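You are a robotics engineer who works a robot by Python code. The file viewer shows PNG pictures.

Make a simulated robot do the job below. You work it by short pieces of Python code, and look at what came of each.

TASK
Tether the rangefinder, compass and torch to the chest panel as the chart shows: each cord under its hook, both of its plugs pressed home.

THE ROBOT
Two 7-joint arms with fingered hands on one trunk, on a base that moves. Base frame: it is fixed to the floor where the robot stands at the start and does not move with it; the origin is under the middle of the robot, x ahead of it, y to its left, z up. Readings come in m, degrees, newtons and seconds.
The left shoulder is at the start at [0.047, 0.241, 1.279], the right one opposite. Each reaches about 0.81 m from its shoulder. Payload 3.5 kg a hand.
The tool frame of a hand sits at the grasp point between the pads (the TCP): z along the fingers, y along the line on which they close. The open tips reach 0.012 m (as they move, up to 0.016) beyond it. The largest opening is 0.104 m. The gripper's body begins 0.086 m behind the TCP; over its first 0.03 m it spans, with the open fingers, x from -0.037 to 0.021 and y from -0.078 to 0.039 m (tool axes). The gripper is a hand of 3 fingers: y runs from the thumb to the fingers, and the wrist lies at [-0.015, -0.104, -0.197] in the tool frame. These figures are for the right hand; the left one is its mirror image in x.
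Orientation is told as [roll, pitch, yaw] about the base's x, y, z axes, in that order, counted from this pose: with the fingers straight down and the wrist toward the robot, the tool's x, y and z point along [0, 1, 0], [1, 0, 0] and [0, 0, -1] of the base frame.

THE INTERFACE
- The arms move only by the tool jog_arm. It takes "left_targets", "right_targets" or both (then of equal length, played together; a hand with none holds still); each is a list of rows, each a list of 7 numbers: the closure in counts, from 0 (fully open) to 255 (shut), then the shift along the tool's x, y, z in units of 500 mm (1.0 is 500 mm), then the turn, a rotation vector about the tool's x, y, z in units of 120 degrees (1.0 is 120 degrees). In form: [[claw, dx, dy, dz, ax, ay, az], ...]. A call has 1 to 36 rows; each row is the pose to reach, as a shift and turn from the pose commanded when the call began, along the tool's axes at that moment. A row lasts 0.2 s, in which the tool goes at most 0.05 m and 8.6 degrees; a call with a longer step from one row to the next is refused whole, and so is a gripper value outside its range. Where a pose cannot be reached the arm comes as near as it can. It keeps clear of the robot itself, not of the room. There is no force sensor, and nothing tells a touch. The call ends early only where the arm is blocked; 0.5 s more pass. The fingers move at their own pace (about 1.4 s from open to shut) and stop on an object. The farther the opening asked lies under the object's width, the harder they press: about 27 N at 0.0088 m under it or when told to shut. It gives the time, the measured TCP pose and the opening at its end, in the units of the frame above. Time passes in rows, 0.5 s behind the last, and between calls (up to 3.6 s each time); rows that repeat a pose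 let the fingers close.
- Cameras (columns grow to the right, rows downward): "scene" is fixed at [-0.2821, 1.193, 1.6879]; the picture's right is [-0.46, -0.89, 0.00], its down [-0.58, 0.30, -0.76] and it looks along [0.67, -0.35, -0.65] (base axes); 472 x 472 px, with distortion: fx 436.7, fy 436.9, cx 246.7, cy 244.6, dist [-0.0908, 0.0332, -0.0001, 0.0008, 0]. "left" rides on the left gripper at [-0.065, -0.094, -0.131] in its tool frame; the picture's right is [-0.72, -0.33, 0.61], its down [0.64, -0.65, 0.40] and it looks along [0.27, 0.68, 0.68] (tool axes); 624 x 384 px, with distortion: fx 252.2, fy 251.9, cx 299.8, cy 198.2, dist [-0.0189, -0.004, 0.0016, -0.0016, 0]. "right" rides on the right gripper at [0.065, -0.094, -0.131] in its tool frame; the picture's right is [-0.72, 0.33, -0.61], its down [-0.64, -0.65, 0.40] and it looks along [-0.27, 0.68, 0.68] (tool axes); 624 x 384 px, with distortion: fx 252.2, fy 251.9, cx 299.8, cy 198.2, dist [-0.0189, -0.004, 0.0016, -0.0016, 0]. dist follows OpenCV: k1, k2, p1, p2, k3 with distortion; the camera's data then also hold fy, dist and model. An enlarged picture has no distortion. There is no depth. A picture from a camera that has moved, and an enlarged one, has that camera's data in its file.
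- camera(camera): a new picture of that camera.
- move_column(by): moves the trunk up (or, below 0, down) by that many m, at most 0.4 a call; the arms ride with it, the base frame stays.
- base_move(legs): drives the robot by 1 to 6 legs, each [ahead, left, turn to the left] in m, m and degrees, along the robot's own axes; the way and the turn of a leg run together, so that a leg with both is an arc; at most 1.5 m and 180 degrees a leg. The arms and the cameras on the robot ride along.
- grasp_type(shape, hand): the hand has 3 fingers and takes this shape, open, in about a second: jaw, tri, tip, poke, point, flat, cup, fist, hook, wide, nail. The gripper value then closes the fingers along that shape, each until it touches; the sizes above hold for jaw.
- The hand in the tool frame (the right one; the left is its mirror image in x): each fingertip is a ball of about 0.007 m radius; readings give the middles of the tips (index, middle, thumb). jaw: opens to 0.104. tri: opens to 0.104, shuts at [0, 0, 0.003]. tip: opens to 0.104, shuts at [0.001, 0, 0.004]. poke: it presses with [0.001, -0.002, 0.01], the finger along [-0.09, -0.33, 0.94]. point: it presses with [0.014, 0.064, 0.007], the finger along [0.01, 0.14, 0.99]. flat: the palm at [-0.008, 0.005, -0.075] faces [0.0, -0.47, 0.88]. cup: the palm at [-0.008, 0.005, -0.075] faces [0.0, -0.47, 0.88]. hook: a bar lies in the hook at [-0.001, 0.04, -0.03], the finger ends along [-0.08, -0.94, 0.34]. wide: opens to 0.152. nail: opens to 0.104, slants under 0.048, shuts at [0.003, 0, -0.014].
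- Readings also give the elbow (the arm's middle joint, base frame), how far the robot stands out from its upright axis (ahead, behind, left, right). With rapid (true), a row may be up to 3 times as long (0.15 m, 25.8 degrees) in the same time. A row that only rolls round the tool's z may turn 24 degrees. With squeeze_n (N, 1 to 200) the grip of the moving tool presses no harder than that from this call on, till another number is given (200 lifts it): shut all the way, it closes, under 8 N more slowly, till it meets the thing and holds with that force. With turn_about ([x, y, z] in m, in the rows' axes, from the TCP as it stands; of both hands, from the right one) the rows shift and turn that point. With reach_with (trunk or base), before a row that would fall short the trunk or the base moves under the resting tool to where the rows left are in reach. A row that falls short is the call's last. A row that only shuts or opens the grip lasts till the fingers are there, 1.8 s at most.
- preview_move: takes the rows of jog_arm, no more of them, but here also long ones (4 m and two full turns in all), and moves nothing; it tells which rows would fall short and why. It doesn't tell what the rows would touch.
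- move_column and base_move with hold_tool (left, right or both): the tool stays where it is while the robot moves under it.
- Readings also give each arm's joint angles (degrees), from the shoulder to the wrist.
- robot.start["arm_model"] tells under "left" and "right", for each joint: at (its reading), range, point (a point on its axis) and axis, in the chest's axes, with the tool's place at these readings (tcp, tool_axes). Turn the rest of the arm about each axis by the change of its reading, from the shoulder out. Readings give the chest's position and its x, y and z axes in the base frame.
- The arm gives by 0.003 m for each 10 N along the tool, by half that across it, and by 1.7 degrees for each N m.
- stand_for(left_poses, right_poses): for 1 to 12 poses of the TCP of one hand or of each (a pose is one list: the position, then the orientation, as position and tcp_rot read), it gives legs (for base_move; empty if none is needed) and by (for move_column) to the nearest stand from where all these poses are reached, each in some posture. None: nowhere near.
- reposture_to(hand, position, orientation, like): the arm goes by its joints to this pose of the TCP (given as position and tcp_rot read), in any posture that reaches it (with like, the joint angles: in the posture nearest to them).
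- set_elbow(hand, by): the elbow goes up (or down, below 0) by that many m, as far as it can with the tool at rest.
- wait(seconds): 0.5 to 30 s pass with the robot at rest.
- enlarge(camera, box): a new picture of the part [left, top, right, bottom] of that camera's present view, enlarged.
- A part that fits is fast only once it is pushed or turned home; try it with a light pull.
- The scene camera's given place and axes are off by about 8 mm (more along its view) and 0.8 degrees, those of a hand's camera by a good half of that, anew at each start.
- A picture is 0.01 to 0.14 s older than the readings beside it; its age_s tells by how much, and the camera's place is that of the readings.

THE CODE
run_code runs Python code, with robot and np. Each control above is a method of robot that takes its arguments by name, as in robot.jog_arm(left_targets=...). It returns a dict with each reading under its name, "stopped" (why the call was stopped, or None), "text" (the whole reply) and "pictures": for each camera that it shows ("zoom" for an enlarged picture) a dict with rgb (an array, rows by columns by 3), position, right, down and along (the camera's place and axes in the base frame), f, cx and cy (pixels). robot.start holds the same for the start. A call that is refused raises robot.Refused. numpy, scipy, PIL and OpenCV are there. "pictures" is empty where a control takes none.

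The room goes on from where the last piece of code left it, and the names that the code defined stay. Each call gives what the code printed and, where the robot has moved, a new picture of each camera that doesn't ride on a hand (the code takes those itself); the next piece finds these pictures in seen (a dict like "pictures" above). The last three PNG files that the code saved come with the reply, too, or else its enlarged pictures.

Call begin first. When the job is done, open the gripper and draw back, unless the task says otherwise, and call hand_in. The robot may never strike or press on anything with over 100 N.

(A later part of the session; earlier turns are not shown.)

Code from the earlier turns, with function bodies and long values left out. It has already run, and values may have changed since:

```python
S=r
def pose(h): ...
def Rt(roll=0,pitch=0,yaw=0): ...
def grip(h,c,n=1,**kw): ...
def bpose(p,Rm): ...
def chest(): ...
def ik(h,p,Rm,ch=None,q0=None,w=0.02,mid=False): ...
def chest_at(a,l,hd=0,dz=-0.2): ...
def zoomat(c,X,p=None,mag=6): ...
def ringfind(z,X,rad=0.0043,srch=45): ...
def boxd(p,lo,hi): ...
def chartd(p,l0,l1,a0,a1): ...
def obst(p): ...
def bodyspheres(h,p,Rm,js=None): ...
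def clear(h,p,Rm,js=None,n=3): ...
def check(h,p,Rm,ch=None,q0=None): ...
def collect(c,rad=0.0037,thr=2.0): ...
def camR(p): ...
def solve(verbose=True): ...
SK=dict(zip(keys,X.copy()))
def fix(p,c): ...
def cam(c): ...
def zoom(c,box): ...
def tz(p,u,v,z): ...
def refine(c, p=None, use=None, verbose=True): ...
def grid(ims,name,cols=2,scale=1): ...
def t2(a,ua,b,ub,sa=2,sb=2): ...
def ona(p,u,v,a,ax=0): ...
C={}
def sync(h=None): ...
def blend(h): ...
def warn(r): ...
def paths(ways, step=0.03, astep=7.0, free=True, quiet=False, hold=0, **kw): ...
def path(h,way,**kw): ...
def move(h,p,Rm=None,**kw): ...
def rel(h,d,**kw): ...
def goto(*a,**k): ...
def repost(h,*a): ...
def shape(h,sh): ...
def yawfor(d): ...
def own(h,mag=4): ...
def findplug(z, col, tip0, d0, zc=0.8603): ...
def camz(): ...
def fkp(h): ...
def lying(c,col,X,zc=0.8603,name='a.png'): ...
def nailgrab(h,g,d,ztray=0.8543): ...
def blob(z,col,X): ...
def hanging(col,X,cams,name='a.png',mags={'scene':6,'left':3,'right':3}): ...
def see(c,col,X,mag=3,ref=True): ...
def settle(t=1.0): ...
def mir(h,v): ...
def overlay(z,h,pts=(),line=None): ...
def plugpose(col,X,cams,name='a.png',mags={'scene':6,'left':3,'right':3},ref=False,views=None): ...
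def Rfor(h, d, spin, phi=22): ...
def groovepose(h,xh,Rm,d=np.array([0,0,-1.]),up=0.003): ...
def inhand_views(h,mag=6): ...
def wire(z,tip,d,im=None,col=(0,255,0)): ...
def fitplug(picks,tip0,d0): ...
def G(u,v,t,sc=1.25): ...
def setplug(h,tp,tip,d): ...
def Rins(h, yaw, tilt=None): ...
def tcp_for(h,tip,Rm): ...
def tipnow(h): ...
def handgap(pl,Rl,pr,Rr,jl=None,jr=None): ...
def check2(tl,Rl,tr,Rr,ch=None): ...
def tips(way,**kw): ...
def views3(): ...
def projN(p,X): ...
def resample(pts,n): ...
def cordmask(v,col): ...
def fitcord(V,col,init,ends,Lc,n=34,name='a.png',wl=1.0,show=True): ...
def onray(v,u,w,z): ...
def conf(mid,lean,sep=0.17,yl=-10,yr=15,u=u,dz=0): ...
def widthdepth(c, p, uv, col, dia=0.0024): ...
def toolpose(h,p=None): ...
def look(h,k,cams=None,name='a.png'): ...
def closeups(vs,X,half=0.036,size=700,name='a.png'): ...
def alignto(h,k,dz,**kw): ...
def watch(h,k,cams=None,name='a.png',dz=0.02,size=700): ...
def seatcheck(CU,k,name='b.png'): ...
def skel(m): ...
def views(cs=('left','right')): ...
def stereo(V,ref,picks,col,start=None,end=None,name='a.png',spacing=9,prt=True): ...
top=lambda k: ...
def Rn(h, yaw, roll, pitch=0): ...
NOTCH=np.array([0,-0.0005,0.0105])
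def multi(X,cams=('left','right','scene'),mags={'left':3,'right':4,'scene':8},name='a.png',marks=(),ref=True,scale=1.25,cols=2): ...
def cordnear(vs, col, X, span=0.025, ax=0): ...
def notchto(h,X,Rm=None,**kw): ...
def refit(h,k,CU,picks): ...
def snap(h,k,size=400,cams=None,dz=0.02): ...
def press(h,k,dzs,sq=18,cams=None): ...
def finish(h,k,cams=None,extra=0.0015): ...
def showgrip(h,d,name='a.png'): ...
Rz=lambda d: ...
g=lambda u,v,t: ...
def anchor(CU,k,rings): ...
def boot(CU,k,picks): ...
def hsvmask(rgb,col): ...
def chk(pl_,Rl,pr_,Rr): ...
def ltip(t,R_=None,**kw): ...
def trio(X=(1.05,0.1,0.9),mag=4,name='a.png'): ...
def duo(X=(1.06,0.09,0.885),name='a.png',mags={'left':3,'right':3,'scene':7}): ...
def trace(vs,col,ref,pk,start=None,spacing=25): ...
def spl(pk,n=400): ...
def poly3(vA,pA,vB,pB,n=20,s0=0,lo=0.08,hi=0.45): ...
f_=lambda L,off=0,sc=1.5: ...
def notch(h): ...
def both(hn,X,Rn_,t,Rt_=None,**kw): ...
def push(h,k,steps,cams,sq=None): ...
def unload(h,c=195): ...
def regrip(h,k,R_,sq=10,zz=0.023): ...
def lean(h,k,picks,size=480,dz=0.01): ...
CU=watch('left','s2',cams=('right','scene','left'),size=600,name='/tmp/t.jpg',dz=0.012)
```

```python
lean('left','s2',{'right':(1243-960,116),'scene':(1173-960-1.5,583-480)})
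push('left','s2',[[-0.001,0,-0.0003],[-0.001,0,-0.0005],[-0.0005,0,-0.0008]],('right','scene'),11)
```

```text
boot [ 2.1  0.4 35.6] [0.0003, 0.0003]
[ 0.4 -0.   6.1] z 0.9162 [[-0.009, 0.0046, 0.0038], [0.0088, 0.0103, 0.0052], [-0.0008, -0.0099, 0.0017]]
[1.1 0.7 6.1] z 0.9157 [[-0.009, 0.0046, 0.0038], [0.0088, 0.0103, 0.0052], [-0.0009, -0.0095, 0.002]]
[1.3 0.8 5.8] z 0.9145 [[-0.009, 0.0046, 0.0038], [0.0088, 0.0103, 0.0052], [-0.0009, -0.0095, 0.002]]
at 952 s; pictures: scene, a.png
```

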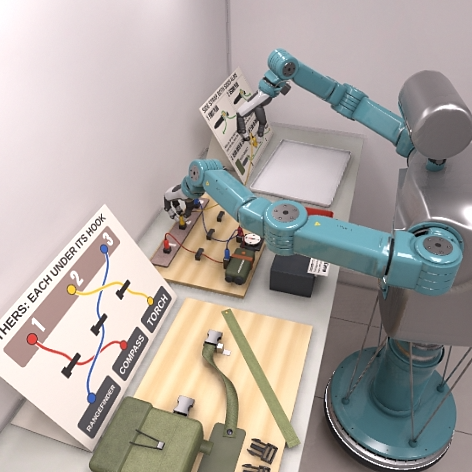

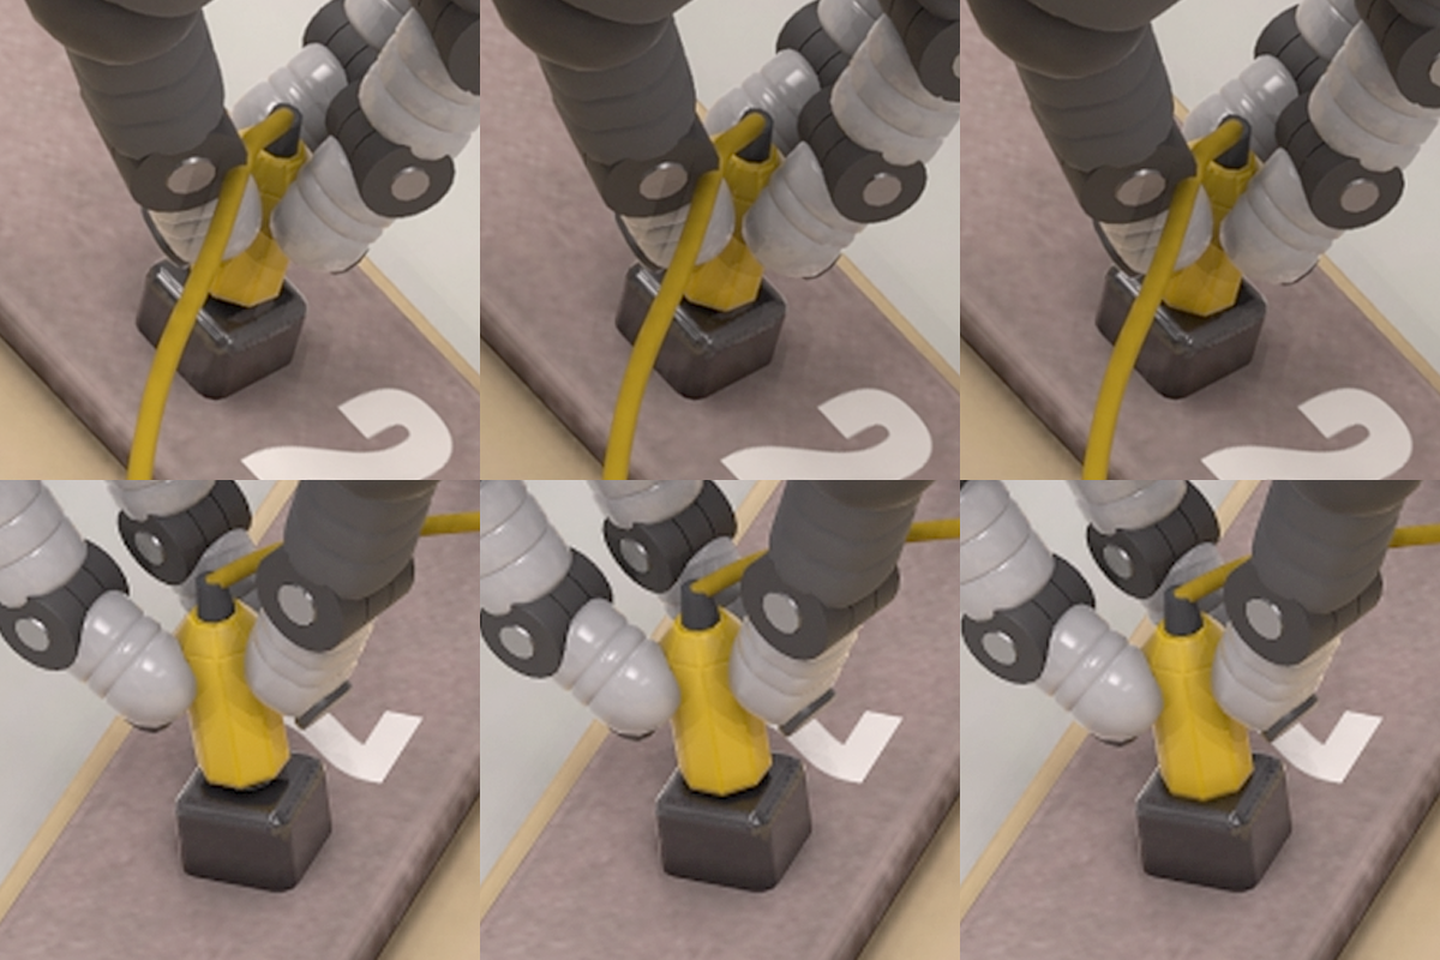

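```python
push('left','s2',[[-0.0003,0,-0.001],-0.0007],('right','scene'),11)
lean('left','s2',{'right':(1236-960,127),'scene':(1180-960-1.5,598-480)})
```

```text
[0.9 0.5 5.7] z 0.9134 [[-0.009, 0.0046, 0.0038], [0.0088, 0.0103, 0.0052], [-0.0009, -0.0095, 0.002]]
[0.8 0.7 6.6] z 0.9136 [[-0.009, 0.0046, 0.0038], [0.0083, 0.0102, 0.0049], [-0.0009, -0.0095, 0.002]]
boot [ 1.3  0.4 33.3] [0.0005, 0.0005]
at 954 s; pictures: scene, a.png
```

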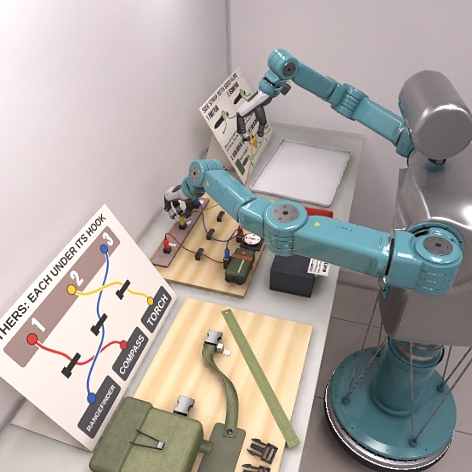

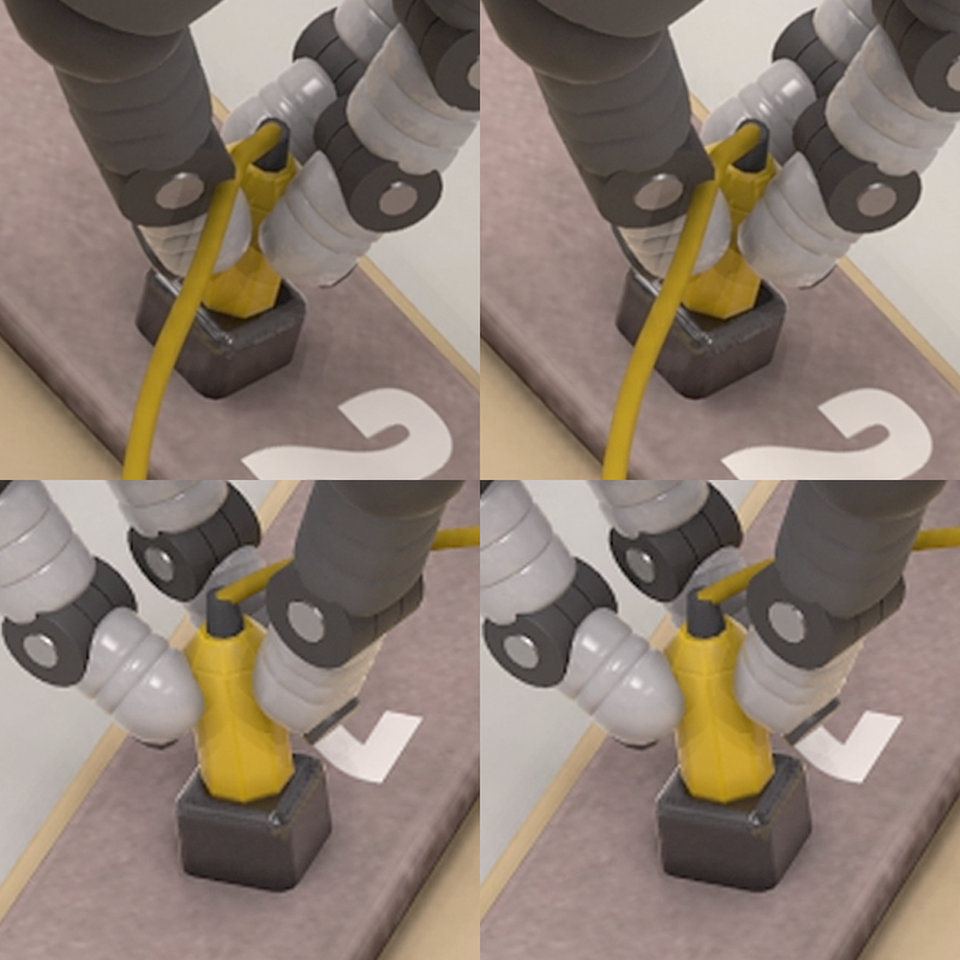

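```python
finish('left','s2',cams=('right','scene','left'),extra=0.0001)
```

```text
give [0.8 0.7 6.7]
pull give [-0.2 -1.3 -1.2]
left gap 0.0266 [[-0.0087, 0.0206, 0.0036], [0.009, 0.021, 0.0042], [0.0001, -0.0205, 0.0029]]
at 959 s; pictures: scene, a.png
```

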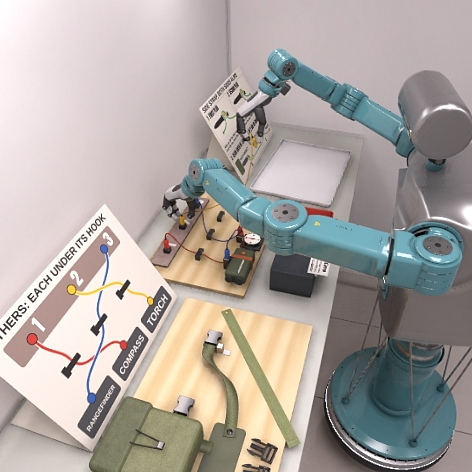

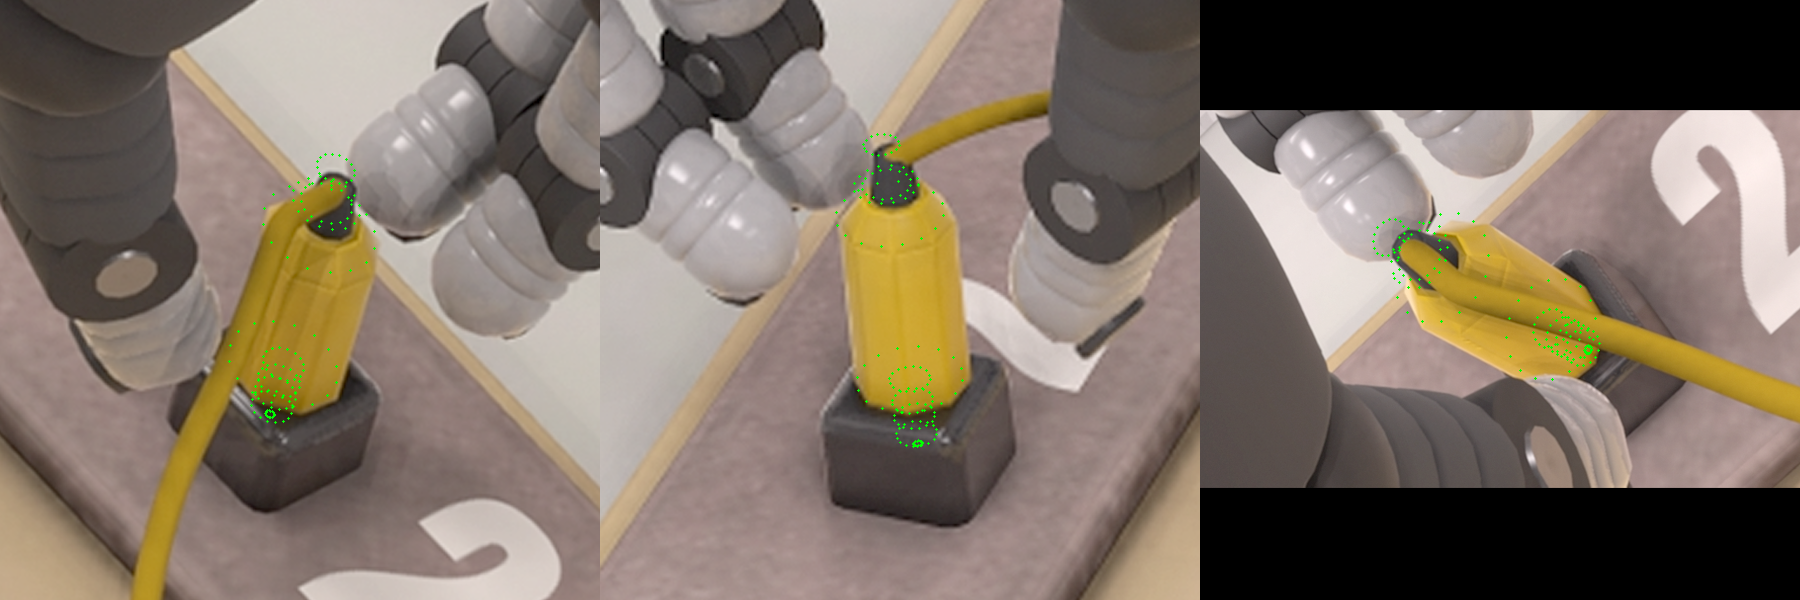

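```python
rel('left',[0,0.005,0.03],step=0.01);rel('left',[-0.005,0.02,0.04],step=0.01)
move('left',[1.06,0.17,1.02],Rt(-10,10,-35),step=0.02)
grip('left',255,squeeze_n=2)
def rtip(t,R_=None,**kw):
    R_=C['right'][1] if R_ is None else R_
    return move('right',tcp_for('right',t,R_),R_,**kw)
rtip([0.975,-0.115,1.035],Rt(12,5,20),step=0.01);settle(1.5)
vs=multi([1.07,0.02,0.90],cams=('left','right','scene'),mags={'left':2.2,'right':2.2,'scene':5},scale=1.4)
print(S['right_finger_gap'])
```

```text
left at [1.1432 0.1158 0.9451] err [0.8 0.2 0.5] deg 0.29 gap 0.0268 q [103.6, 0.1, -81.4, 36.5, 67.4, -62.0, 34.0]
left at [1.1359 0.1363 0.9849] err [-1.7  0.7  0.1] deg 0.21 gap 0.0268 q [107.4, 4.7, -82.1, 42.1, 70.4, -65.5, 34.4]
left at [1.0601 0.1704 1.0211] err [0.1 0.4 1.1] deg 0.4 gap 0.0268 q [107.7, 14.6, -71.1, 49.7, 88.6, -81.4, 4.9]
left gap 0.0001 [[-0.0081, 0.0037, 0.0036], [0.0091, 0.0042, 0.004], [-0.0003, -0.006, 0.0038]]
right at [ 0.9803 -0.1073  1.0658] err [-0.1 -0.2 -0.1] deg 0.22 gap 0.0061 q [103.1, 43.3, -60.0, 88.5, 86.0, -86.9, 27.9]
0.0061
at 967 s; pictures: scene, a.png
```

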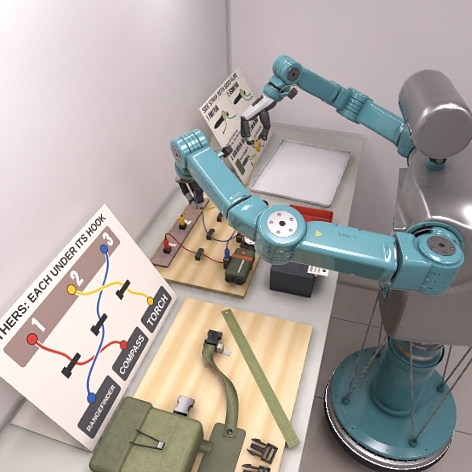

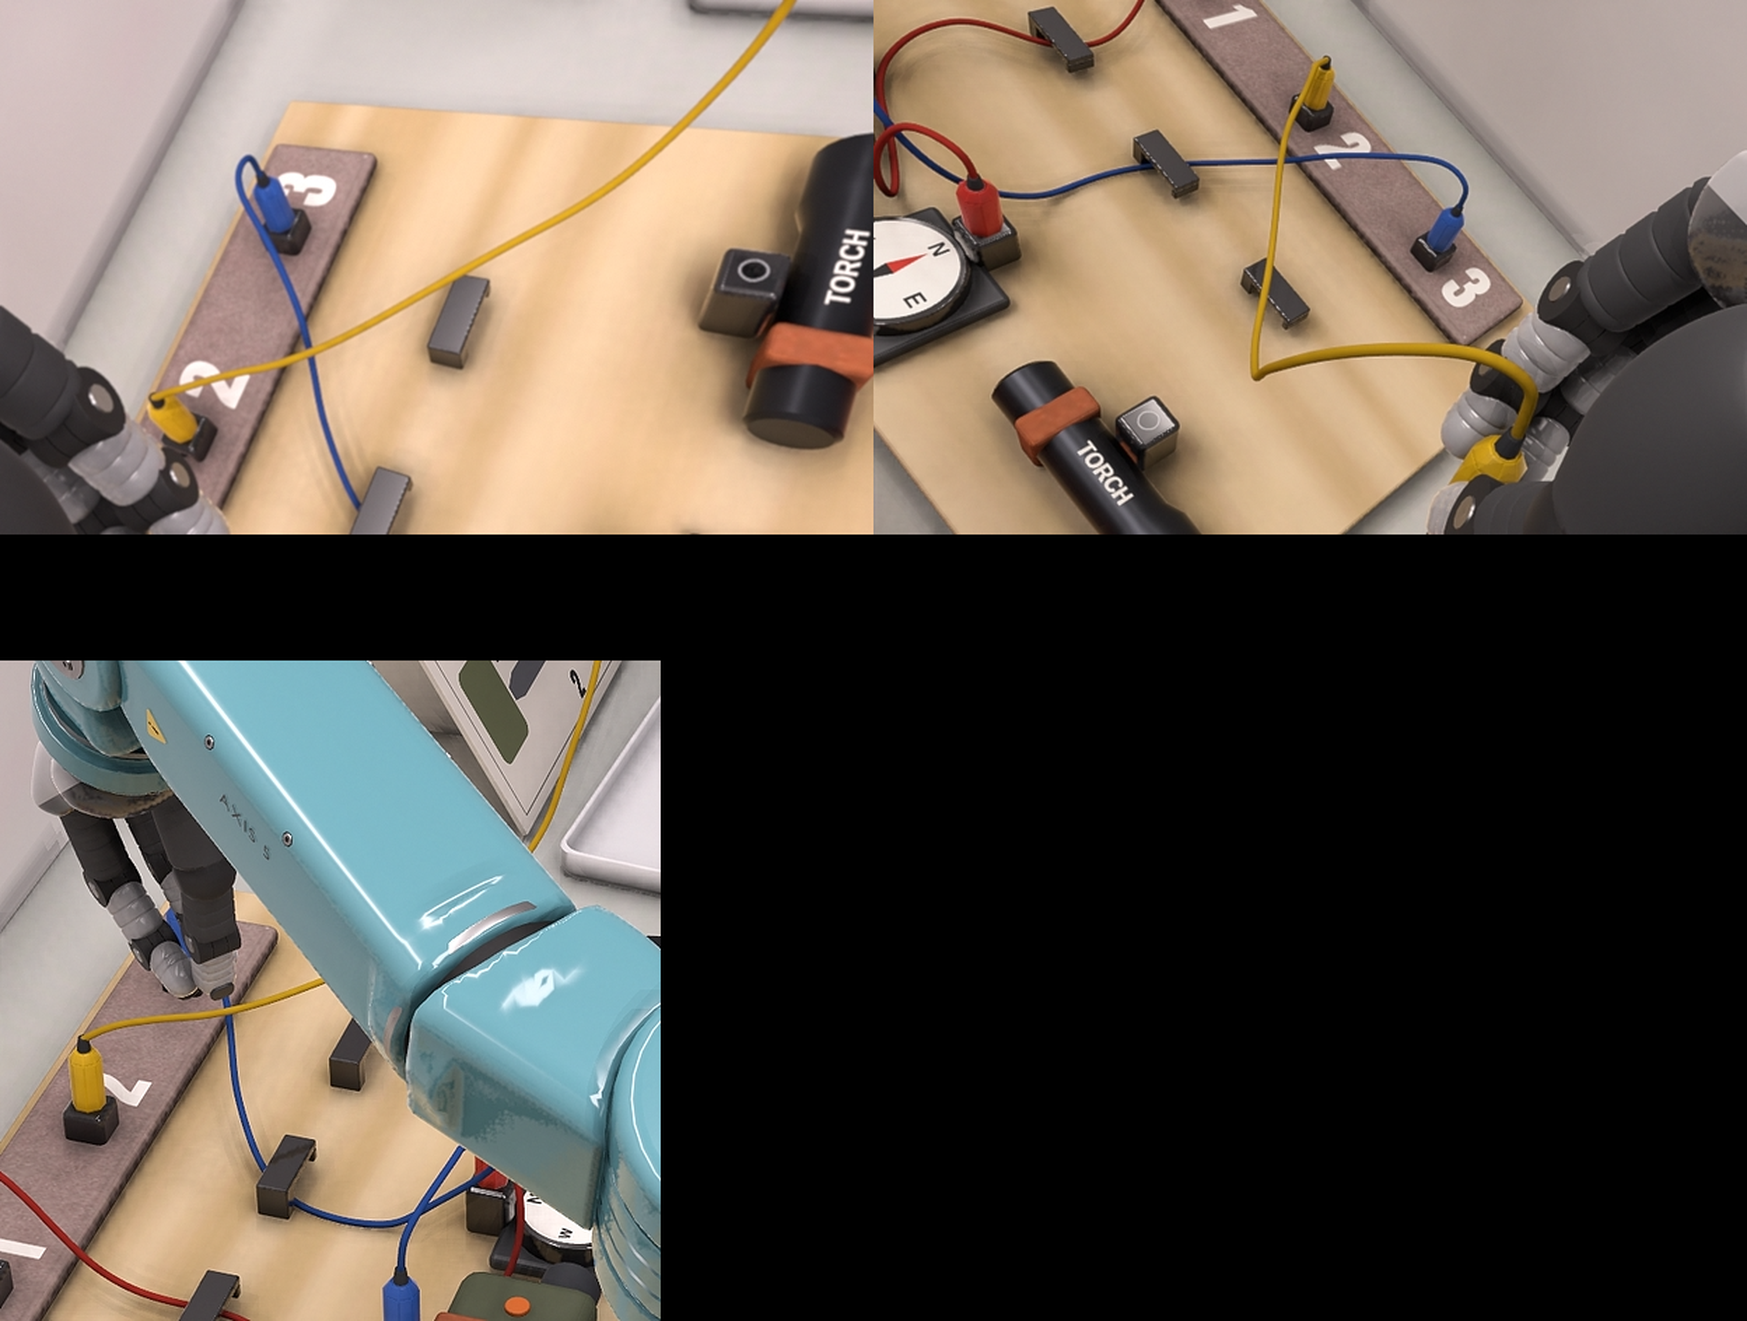

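```python
f_=lambda L,off=0,sc=1.4:[((u-off)/sc,v/sc) for u,v in L]
Xc=poly3(vs['left'],f_([(158,399),(190,386),(250,369),(310,352),(380,319),(450,279),(530,236),(600,194),(660,147),(720,87)]),vs['right'],f_([(1324,62),(1306,84),(1288,130),(1280,180),(1274,240),(1263,300),(1256,345),(1256,372),(1262,377),(1290,362)],874),s0=0.0,n=24)
RRw=Rt(12,5,25)
for X,yw,tr in (([1.075,0.015,0.93],-60,[0.975,-0.115,1.035]),([1.085,-0.009,0.8732],-70,[0.97,-0.11,0.96]),([1.085,0.04,0.8732],-75,[0.97,-0.04,0.95]),([1.085,0.04,0.8732],-75,SK['to']-[0,0,0.01])):
    Rl=Rn('left',yw,10);chk(np.array(X)-Rl@NOTCH,Rl,tcp_for('right',tr,RRw),RRw)
```

```text
[[ 1.1409  0.1106  0.924   0.    ]
 [ 1.1296  0.1042  0.9286  0.0137]
 [ 1.1193  0.0983  0.9308  0.0258]
 [ 1.1102  0.0924  0.9307  0.0367]
 [ 1.1018  0.0863  0.9294  0.0471]
 [ 1.0944  0.0796  0.9267  0.0576]
 [ 1.0871  0.0725  0.9246  0.0679]
 [ 1.0802  0.0652  0.9235  0.078 ]
 [ 1.0736  0.0576  0.9228  0.0881]
 [ 1.0671  0.0502  0.9231  0.0979]
 [ 1.0609  0.0428  0.9234  0.1076]
 [ 1.0546  0.0358  0.924   0.117 ]
 [ 1.0483  0.0291  0.9247  0.1263]
 [ 1.0419  0.0229  0.9258  0.1352]
 [ 1.0357  0.0168  0.9268  0.144 ]
 [ 1.0296  0.0109  0.9281  0.1526]
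 [ 1.0239  0.0049  0.9293  0.1609]
 [ 1.0184 -0.0006  0.9313  0.169 ]
 [ 1.0133 -0.0058  0.9341  0.1768]
 [ 1.0086 -0.0102  0.9381  0.1844]
 [ 1.0043 -0.0139  0.943   0.1919]
 [ 1.0004 -0.0173  0.9482  0.1992]
 [ 0.997  -0.0207  0.9534  0.2062]
 [ 0.994  -0.0247  0.9576  0.2128]]
L 0.0 [101.  -4. -77.  44.  78. -60. -15.] [(0.096, 'mid', 'board'), (0.099, 'thumb', 'torch')] 
R 0.0 [103.  43. -59.  87.  88. -87.  22.] [(0.138, 'mid', 'Rchart'), (0.142, 'knuck', 'Rchart')] gap (0.101, 'knuck', 'mid')
L 0.004 [ 97. -18. -71.  15.  87. -55. -46.] [(0.039, 'mid', 'board'), (0.05, 'thumb', 'board')] 
R 0.0 [ 94.  47. -62.  95.  84. -78.  24.] [(0.113, 'mid', 'Rchart'), (0.115, 'mid', 'torch')] gap (0.078, 'knuck', 'mid')
L 0.0 [ 94.  -5. -71.  32.  87. -59. -46.] [(0.039, 'mid', 'board'), (0.05, 'thumb', 'board')] 
R 0.0 [ 94.  38. -65.  96.  79. -77.  33.] [(0.1, 'mid', 'torch'), (0.114, 'thumb', 'torch')] gap (0.06, 'knuck', 'mid')
L 0.0 [ 94.  -5. -71.  32.  87. -59. -46.] [(0.039, 'mid', 'board'), (0.05, 'thumb', 'board')] 
R 0.0 [ 89.  35. -69.  97.  71. -71.  38.] [(0.047, 'mid', 'torch'), (0.054, 'thumb', 'torch')] gap (0.02, 'palm', 'knuck')
at 967 s; pictures: none, as the robot has not moved
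```

```python
goto(0.405,0.02,hold_tool='both')
print(pose('left')[0],pose('right')[0],S['right_finger_gap'])
for X,yw,tr in (([1.075,0.0,0.93],-55,[1.01,-0.15,1.03]),([1.085,-0.012,0.8732],-70,[0.975,-0.11,0.96]),([1.085,0.04,0.8732],-78,[0.965,-0.04,0.95]),([1.085,0.04,0.8732],-80,SK['to']-[0,0,0.01])):
    Rl=Rn('left',yw,10);chk(np.array(X)-Rl@NOTCH,Rl,tcp_for('right',tr,RRw),RRw)
```

```text
base [ 0.4096  0.021  -1.2   ]
[1.0608 0.1705 1.0196] [ 0.9814 -0.1091  1.0655] 0.0061
L 0.0 [101.  10. -79.  63.  75. -61.  -3.] [(0.096, 'mid', 'board'), (0.098, 'thumb', 'torch')] 
R 0.0 [105.  35. -62.  79.  86. -85.  22.] [(0.094, 'mid', 'Rchart'), (0.098, 'knuck', 'Rchart')] gap (0.103, 'knuck', 'mid')
L 0.0 [ 94.   5. -76.  49.  84. -58. -32.] [(0.039, 'mid', 'board'), (0.05, 'thumb', 'board')] 
R 0.0 [ 97.  37. -65.  96.  80. -78.  34.] [(0.109, 'mid', 'Rchart'), (0.112, 'knuck', 'Rchart')] gap (0.073, 'knuck', 'mid')
L 0.0 [ 93.  12. -72.  52.  90. -62. -46.] [(0.039, 'mid', 'board'), (0.05, 'thumb', 'board')] 
R 0.0 [ 98.  29. -69.  96.  75. -78.  44.] [(0.099, 'mid', 'torch'), (0.114, 'thumb', 'torch')] gap (0.063, 'knuck', 'mid')
L 0.0 [ 93.  11. -71.  50.  92. -63. -50.] [(0.039, 'mid', 'board'), (0.05, 'thumb', 'board')] 
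R 0.0 [ 93.  24. -73.  94.  67. -72.  47.] [(0.047, 'mid', 'torch'), (0.054, 'thumb', 'torch')] gap (0.021, 'palm', 'knuck')
at 970 s; pictures: scene
```

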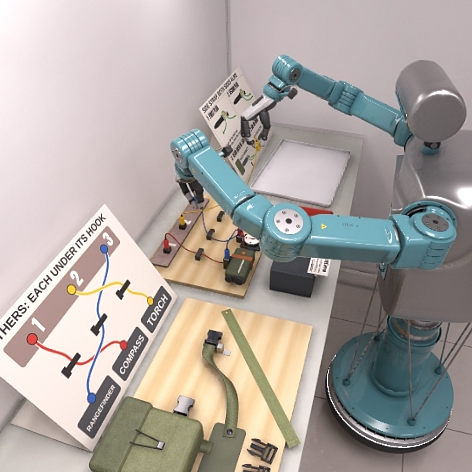

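```python
rtip([1.01,-0.145,1.02],RRw,step=0.01);move('left',[1.03,0.12,1.02],Rt(-10,10,-25),step=0.02);settle(1.5)
vs=multi([1.07,0.02,0.90],cams=('left','right'),mags={'left':2.2,'right':2.2,'scene':5},scale=1.4)
```

```text
right at [ 1.0147 -0.1348  1.0492] err [-0.   1.9 -1.7] deg 0.4 gap 0.0061 q [103.4, 34.3, -62.2, 80.6, 84.3, -84.1, 23.8]
left at [1.0291 0.1182 1.0203] err [-0.9 -1.8  0.3] deg 0.31 gap 0.0001 q [107.7, 27.2, -73.4, 73.9, 86.1, -81.3, 26.9]
at 974 s; pictures: scene, a.png
```

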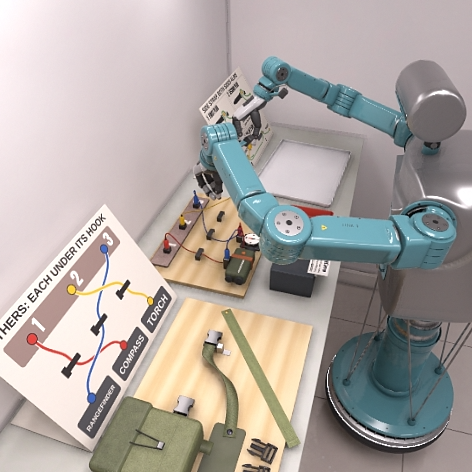

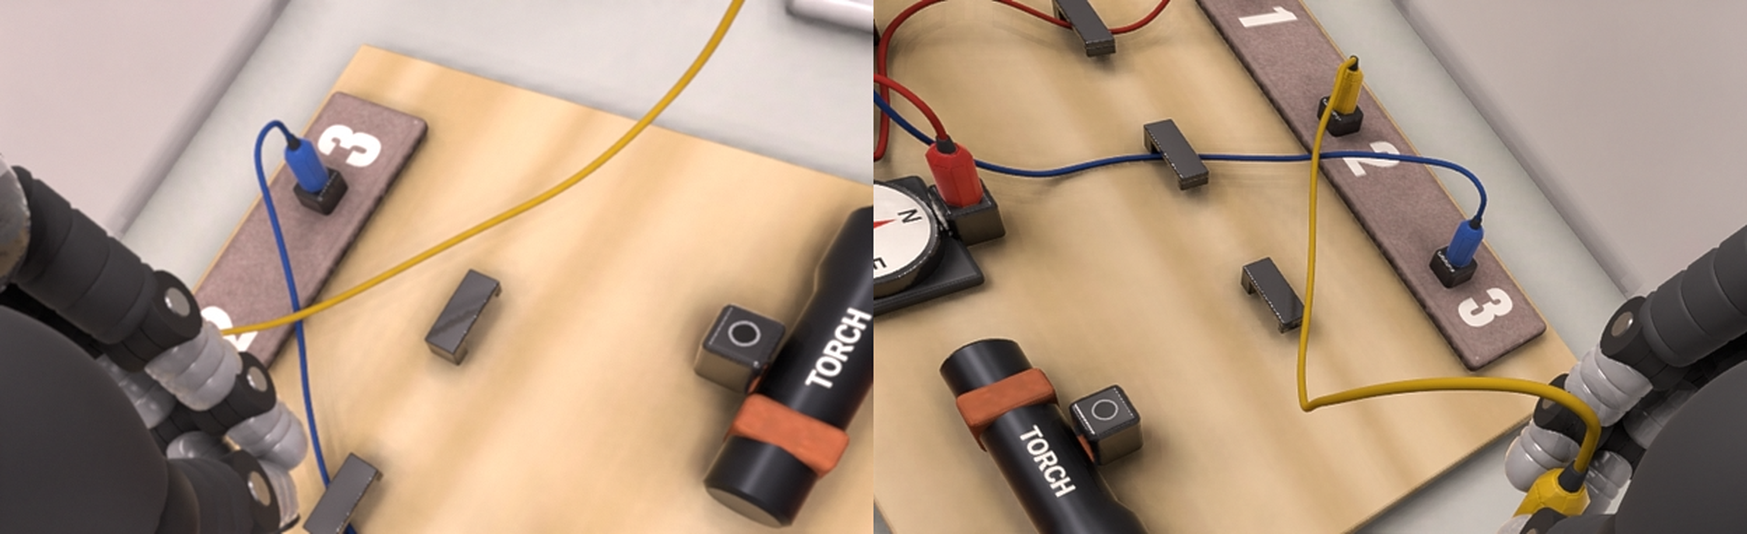

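```python
Xc=poly3(vs['left'],f_([(228,330),(270,324),(310,311),(370,281),(440,246),(510,213),(570,181),(625,140),(670,97),(710,48)]),vs['right'],f_([(1351,60),(1334,85),(1321,130),(1314,180),(1312,240),(1308,300),(1302,360),(1303,398),(1310,404),(1340,396)],874),s0=0.03,n=20)
```

```text
[[ 1.1132  0.0865  0.9297  0.03  ]
 [ 1.1062  0.0788  0.9244  0.0417]
 [ 1.0992  0.0702  0.9211  0.0532]
 [ 1.0924  0.061   0.9196  0.0647]
 [ 1.0858  0.0517  0.9201  0.0762]
 [ 1.0796  0.0424  0.9207  0.0874]
 [ 1.0738  0.0331  0.9205  0.0984]
 [ 1.0681  0.0239  0.9198  0.1092]
 [ 1.0622  0.0151  0.9197  0.1198]
 [ 1.0563  0.0064  0.9193  0.1303]
 [ 1.0505 -0.0021  0.9192  0.1406]
 [ 1.0448 -0.0104  0.9192  0.1507]
 [ 1.0391 -0.0182  0.9207  0.1604]
 [ 1.0336 -0.0252  0.924   0.1699]
 [ 1.0284 -0.0312  0.9295  0.1797]
 [ 1.0236 -0.0365  0.936   0.1893]
 [ 1.0194 -0.0416  0.9424  0.1984]
 [ 1.0162 -0.0473  0.9475  0.2068]
 [ 1.013  -0.051   0.9553  0.216 ]
 [ 1.0102 -0.0539  0.9636  0.2252]]
at 974 s; pictures: none, as the robot has not moved
```

```python
Rp=Rn('left',-45,5)
chk(np.array([1.059,0.011,0.932])-Rp@NOTCH,Rp,pose('right')[0],pose('right')[1])
notchto('left',[1.055,0.03,0.975],Rp,step=0.015);notchto('left',[1.059,0.011,0.945],Rp,step=0.01);notchto('left',[1.059,0.011,0.932],Rp,step=0.006);settle(0.7)
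N=notch('left');print(N)
vs=multi(N,cams=('left','right'),marks=[N,N-[0,0,0.012]],mags={'left':4,'right':5,'scene':9},scale=1.4)
```

```text
L 0.0 [101.  14. -80.  70.  72. -64.  13.] [(0.092, 'thumb', 'torch'), (0.098, 'mid', 'board')] 
R 0.0 [103.  34. -62.  81.  84. -84.  24.] [(0.092, 'mid', 'Rchart'), (0.096, 'knuck', 'Rchart')] gap (0.106, 'knuck', 'mid')
left at [1.0558 0.028  0.9871] err [ 1.1 -1.   1.6] deg 0.35 gap 0.0001 q [105.5, 16.4, -78.2, 72.5, 76.2, -67.4, 11.8]
left at [1.0587 0.0094 0.9544] err [-0.  -0.6 -1.1] deg 0.3 gap 0.0001 q [102.5, 13.5, -79.4, 70.4, 73.3, -64.6, 12.9]
left at [1.0596 0.01   0.9433] err [0.9 0.  0.8] deg 0.3 gap 0.0001 q [101.2, 13.6, -79.8, 70.6, 72.2, -63.5, 13.1]
[1.0598 0.011  0.9331]
at 979 s; pictures: scene, a.png
```

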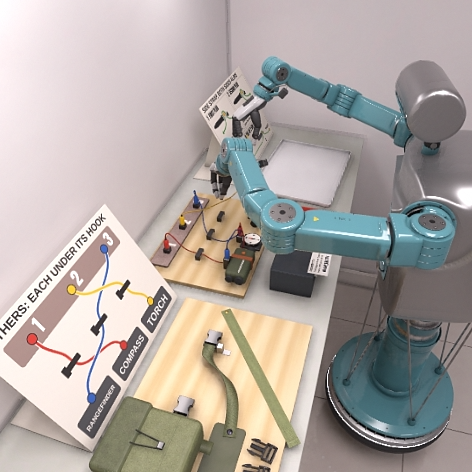

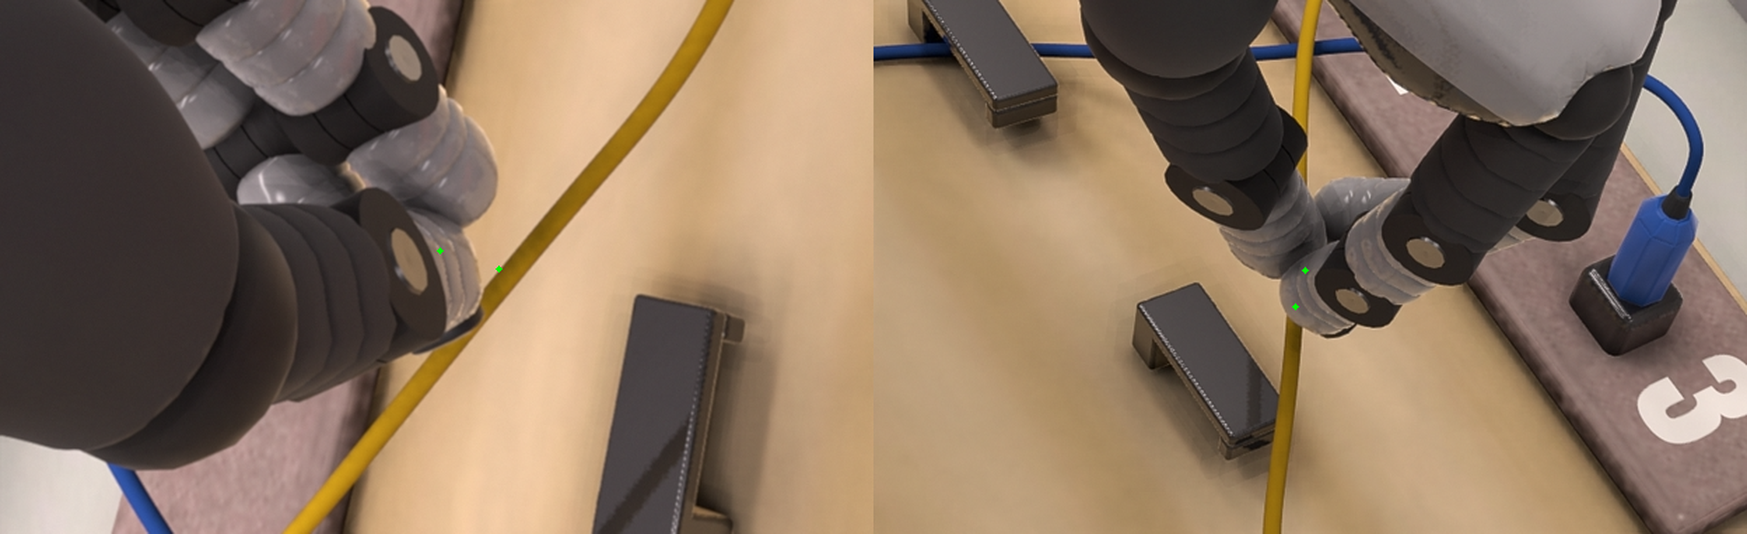

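```python
notchto('left',[1.0595,0.0105,0.908],Rp,step=0.005)
both('left',[1.076,0.002,0.891],Rn('left',-50,8),[1.0,-0.13,1.0],step=0.004)
settle(0.7);N=notch('left');print(N)
vs=multi([1.07,0.01,0.885],cams=('left','right'),marks=[N],mags={'left':2.5,'right':3,'scene':9},scale=1.4)
```

```text
left at [1.0602 0.0101 0.9194] err [1.  0.6 0.9] deg 0.32 gap 0.0001 q [98.8, 13.7, -80.3, 70.6, 70.8, -61.7, 13.3]
left at [ 1.0758 -0.0001  0.9022] err [ 0.6 -0.8  0.8] deg 0.14 gap 0.0001 q [97.4, 10.0, -80.8, 63.7, 71.5, -58.8, 3.7]
right at [ 1.0039 -0.1212  1.0318] err [-0.9  0.4  1. ] deg 0.49 gap 0.0061 q [101.1, 35.1, -62.6, 85.7, 82.9, -82.6, 27.1]
[1.0767 0.0011 0.8917]
at 983 s; pictures: scene, a.png
```

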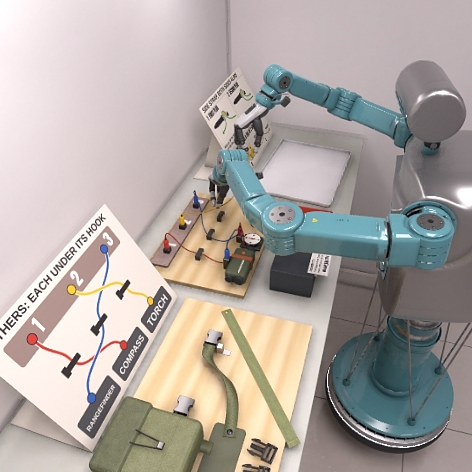

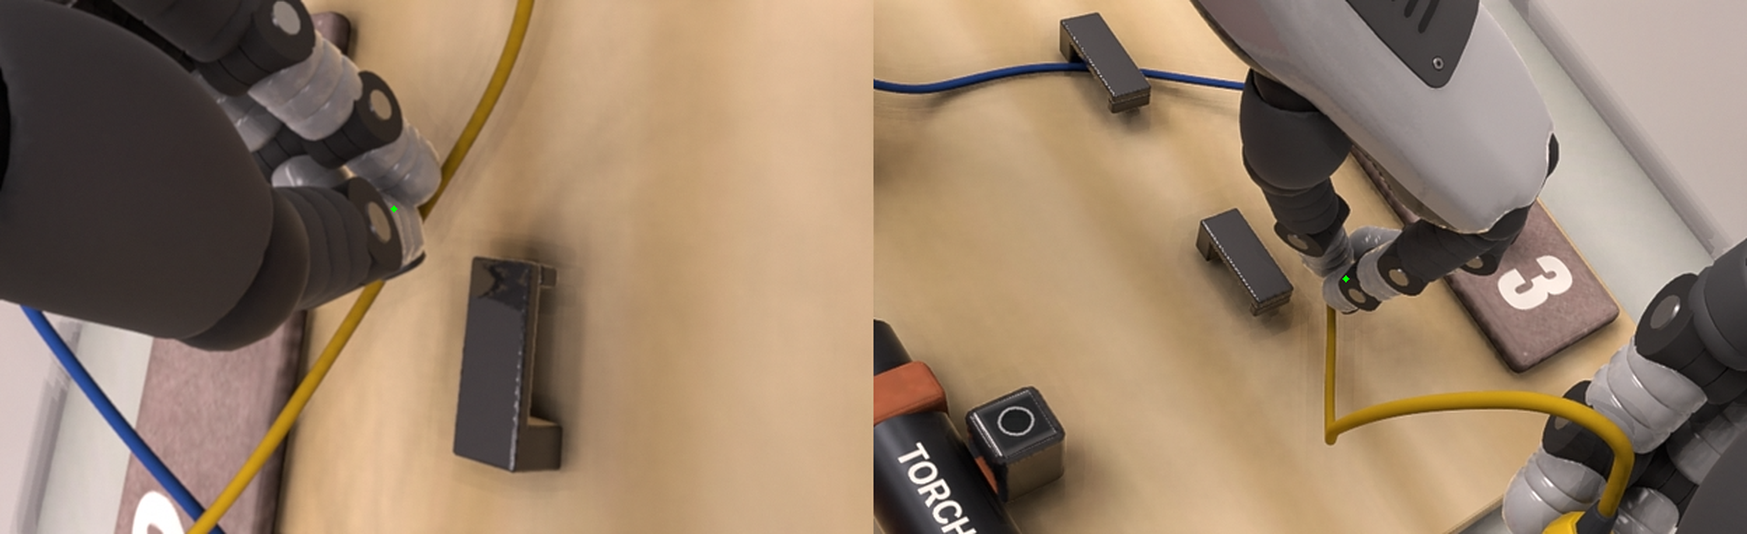

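```python
both('left',[1.084,-0.001,0.879],Rn('left',-58,10),[0.98,-0.09,0.975],step=0.005)
both('left',[1.086,0.0,0.8732],Rn('left',-66,10),[0.965,-0.055,0.96],step=0.005)
settle(0.7);N=notch('left');print(N)
vs=multi([1.06,0.0,0.875],cams=('left','right'),marks=[N],mags={'left':2.5,'right':3,'scene':9},scale=1.4)
cordnear(vs,'yellow',np.array([1.05,-0.015,0.875]),0.02)
```

```text
left at [ 1.0831 -0.0012  0.8897] err [0.4 1.2 0.4] deg 0.32 gap 0.0001 q [96.4, 8.7, -81.0, 58.9, 76.5, -55.6, -9.6]
right at [ 0.9841 -0.0822  1.0046] err [-0.6 -0.6 -1.2] deg 0.4 gap 0.0061 q [98.3, 33.3, -64.2, 93.0, 78.8, -80.7, 35.4]
left at [1.0844 0.     0.8829] err [-0.1  1.2 -0.6] deg 0.22 gap 0.0001 q [94.7, 7.7, -78.2, 54.1, 82.4, -56.1, -24.3]
right at [ 0.9678 -0.0469  0.9922] err [-1.9 -0.4  1.4] deg 0.23 gap 0.0061 q [98.0, 30.5, -67.1, 96.5, 76.0, -79.2, 42.0]
[1.0859 0.0008 0.8728]
[ 1.03   -0.017   0.8734] [0.  0.2]
[1.04   0.0022 0.8914] [0.1 0.1]
[ 1.05   -0.0082  0.8702] [0. 0.]
[1.06   0.001  0.8738] [0.  0.2]
[ 1.07   -0.0002  0.8646] [0.2 0. ]
at 988 s; pictures: scene, a.png
```

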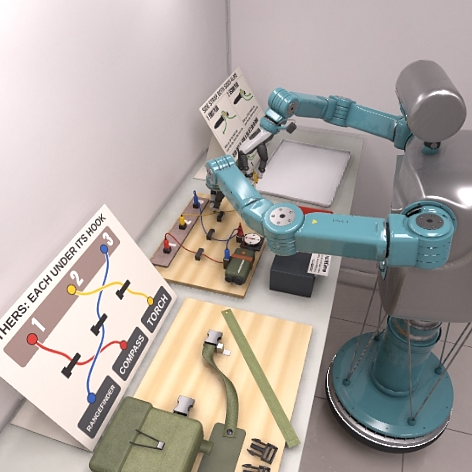

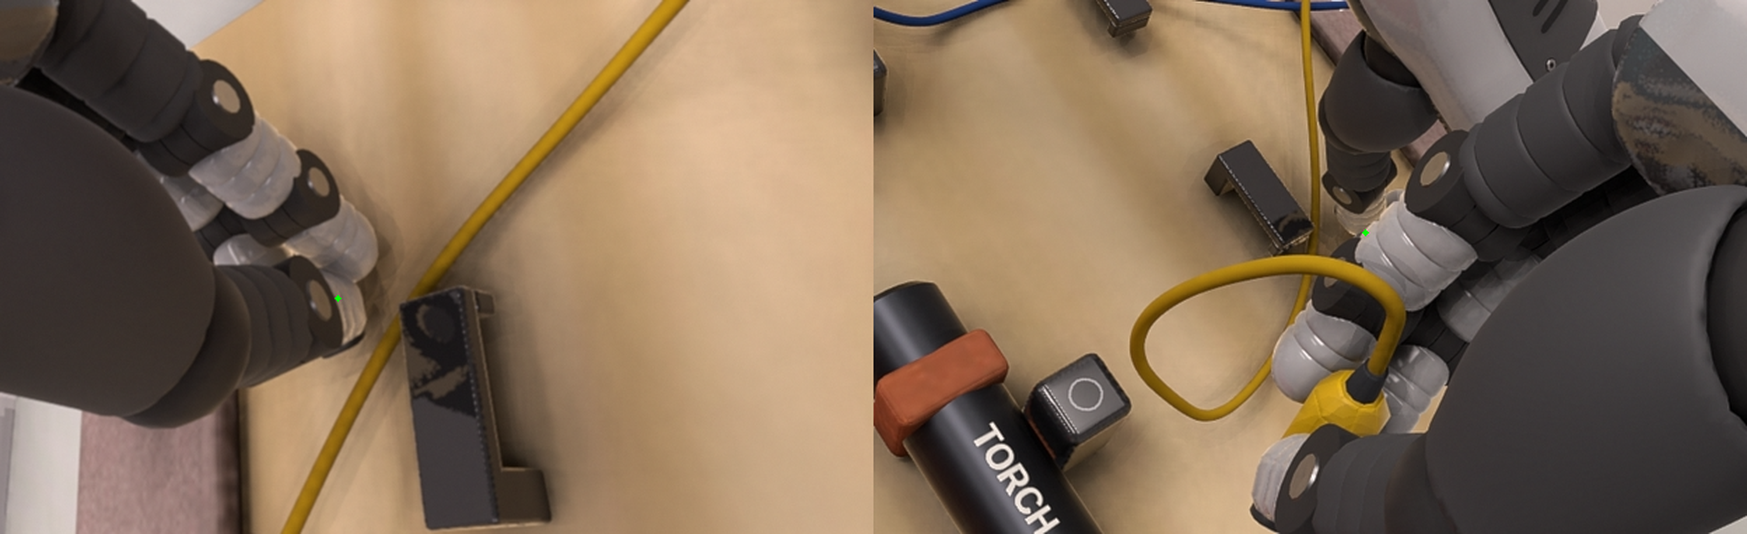

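```python
vA=vs['left']
notchto('left',[1.09,-0.003,0.895],step=0.005);notchto('left',[1.095,-0.005,0.93],step=0.008)
notchto('left',[1.10,0.02,0.955],Rn('left',-80,10),step=0.01);settle(1)
vs=multi([1.07,0.02,0.88],cams=('left','right','scene'),mags={'left':2.5,'right':3,'scene':7},scale=1.4)
```

```text
left at [ 1.0868 -0.0041  0.9067] err [-1.7  0.1  1.4] deg 0.17 gap 0.0001 q [96.8, 6.4, -76.9, 52.1, 83.2, -58.3, -25.1]
left at [ 1.0941 -0.0069  0.9419] err [ 0.5 -0.7  1.6] deg 0.13 gap 0.0001 q [100.3, 3.8, -74.6, 47.2, 84.8, -61.9, -27.3]
left at [1.0986 0.018  0.9657] err [ 0.3 -1.2  0.4] deg 0.33 gap 0.0001 q [102.7, 1.1, -67.7, 32.6, 93.9, -71.2, -54.5]
at 993 s; pictures: scene, a.png
```

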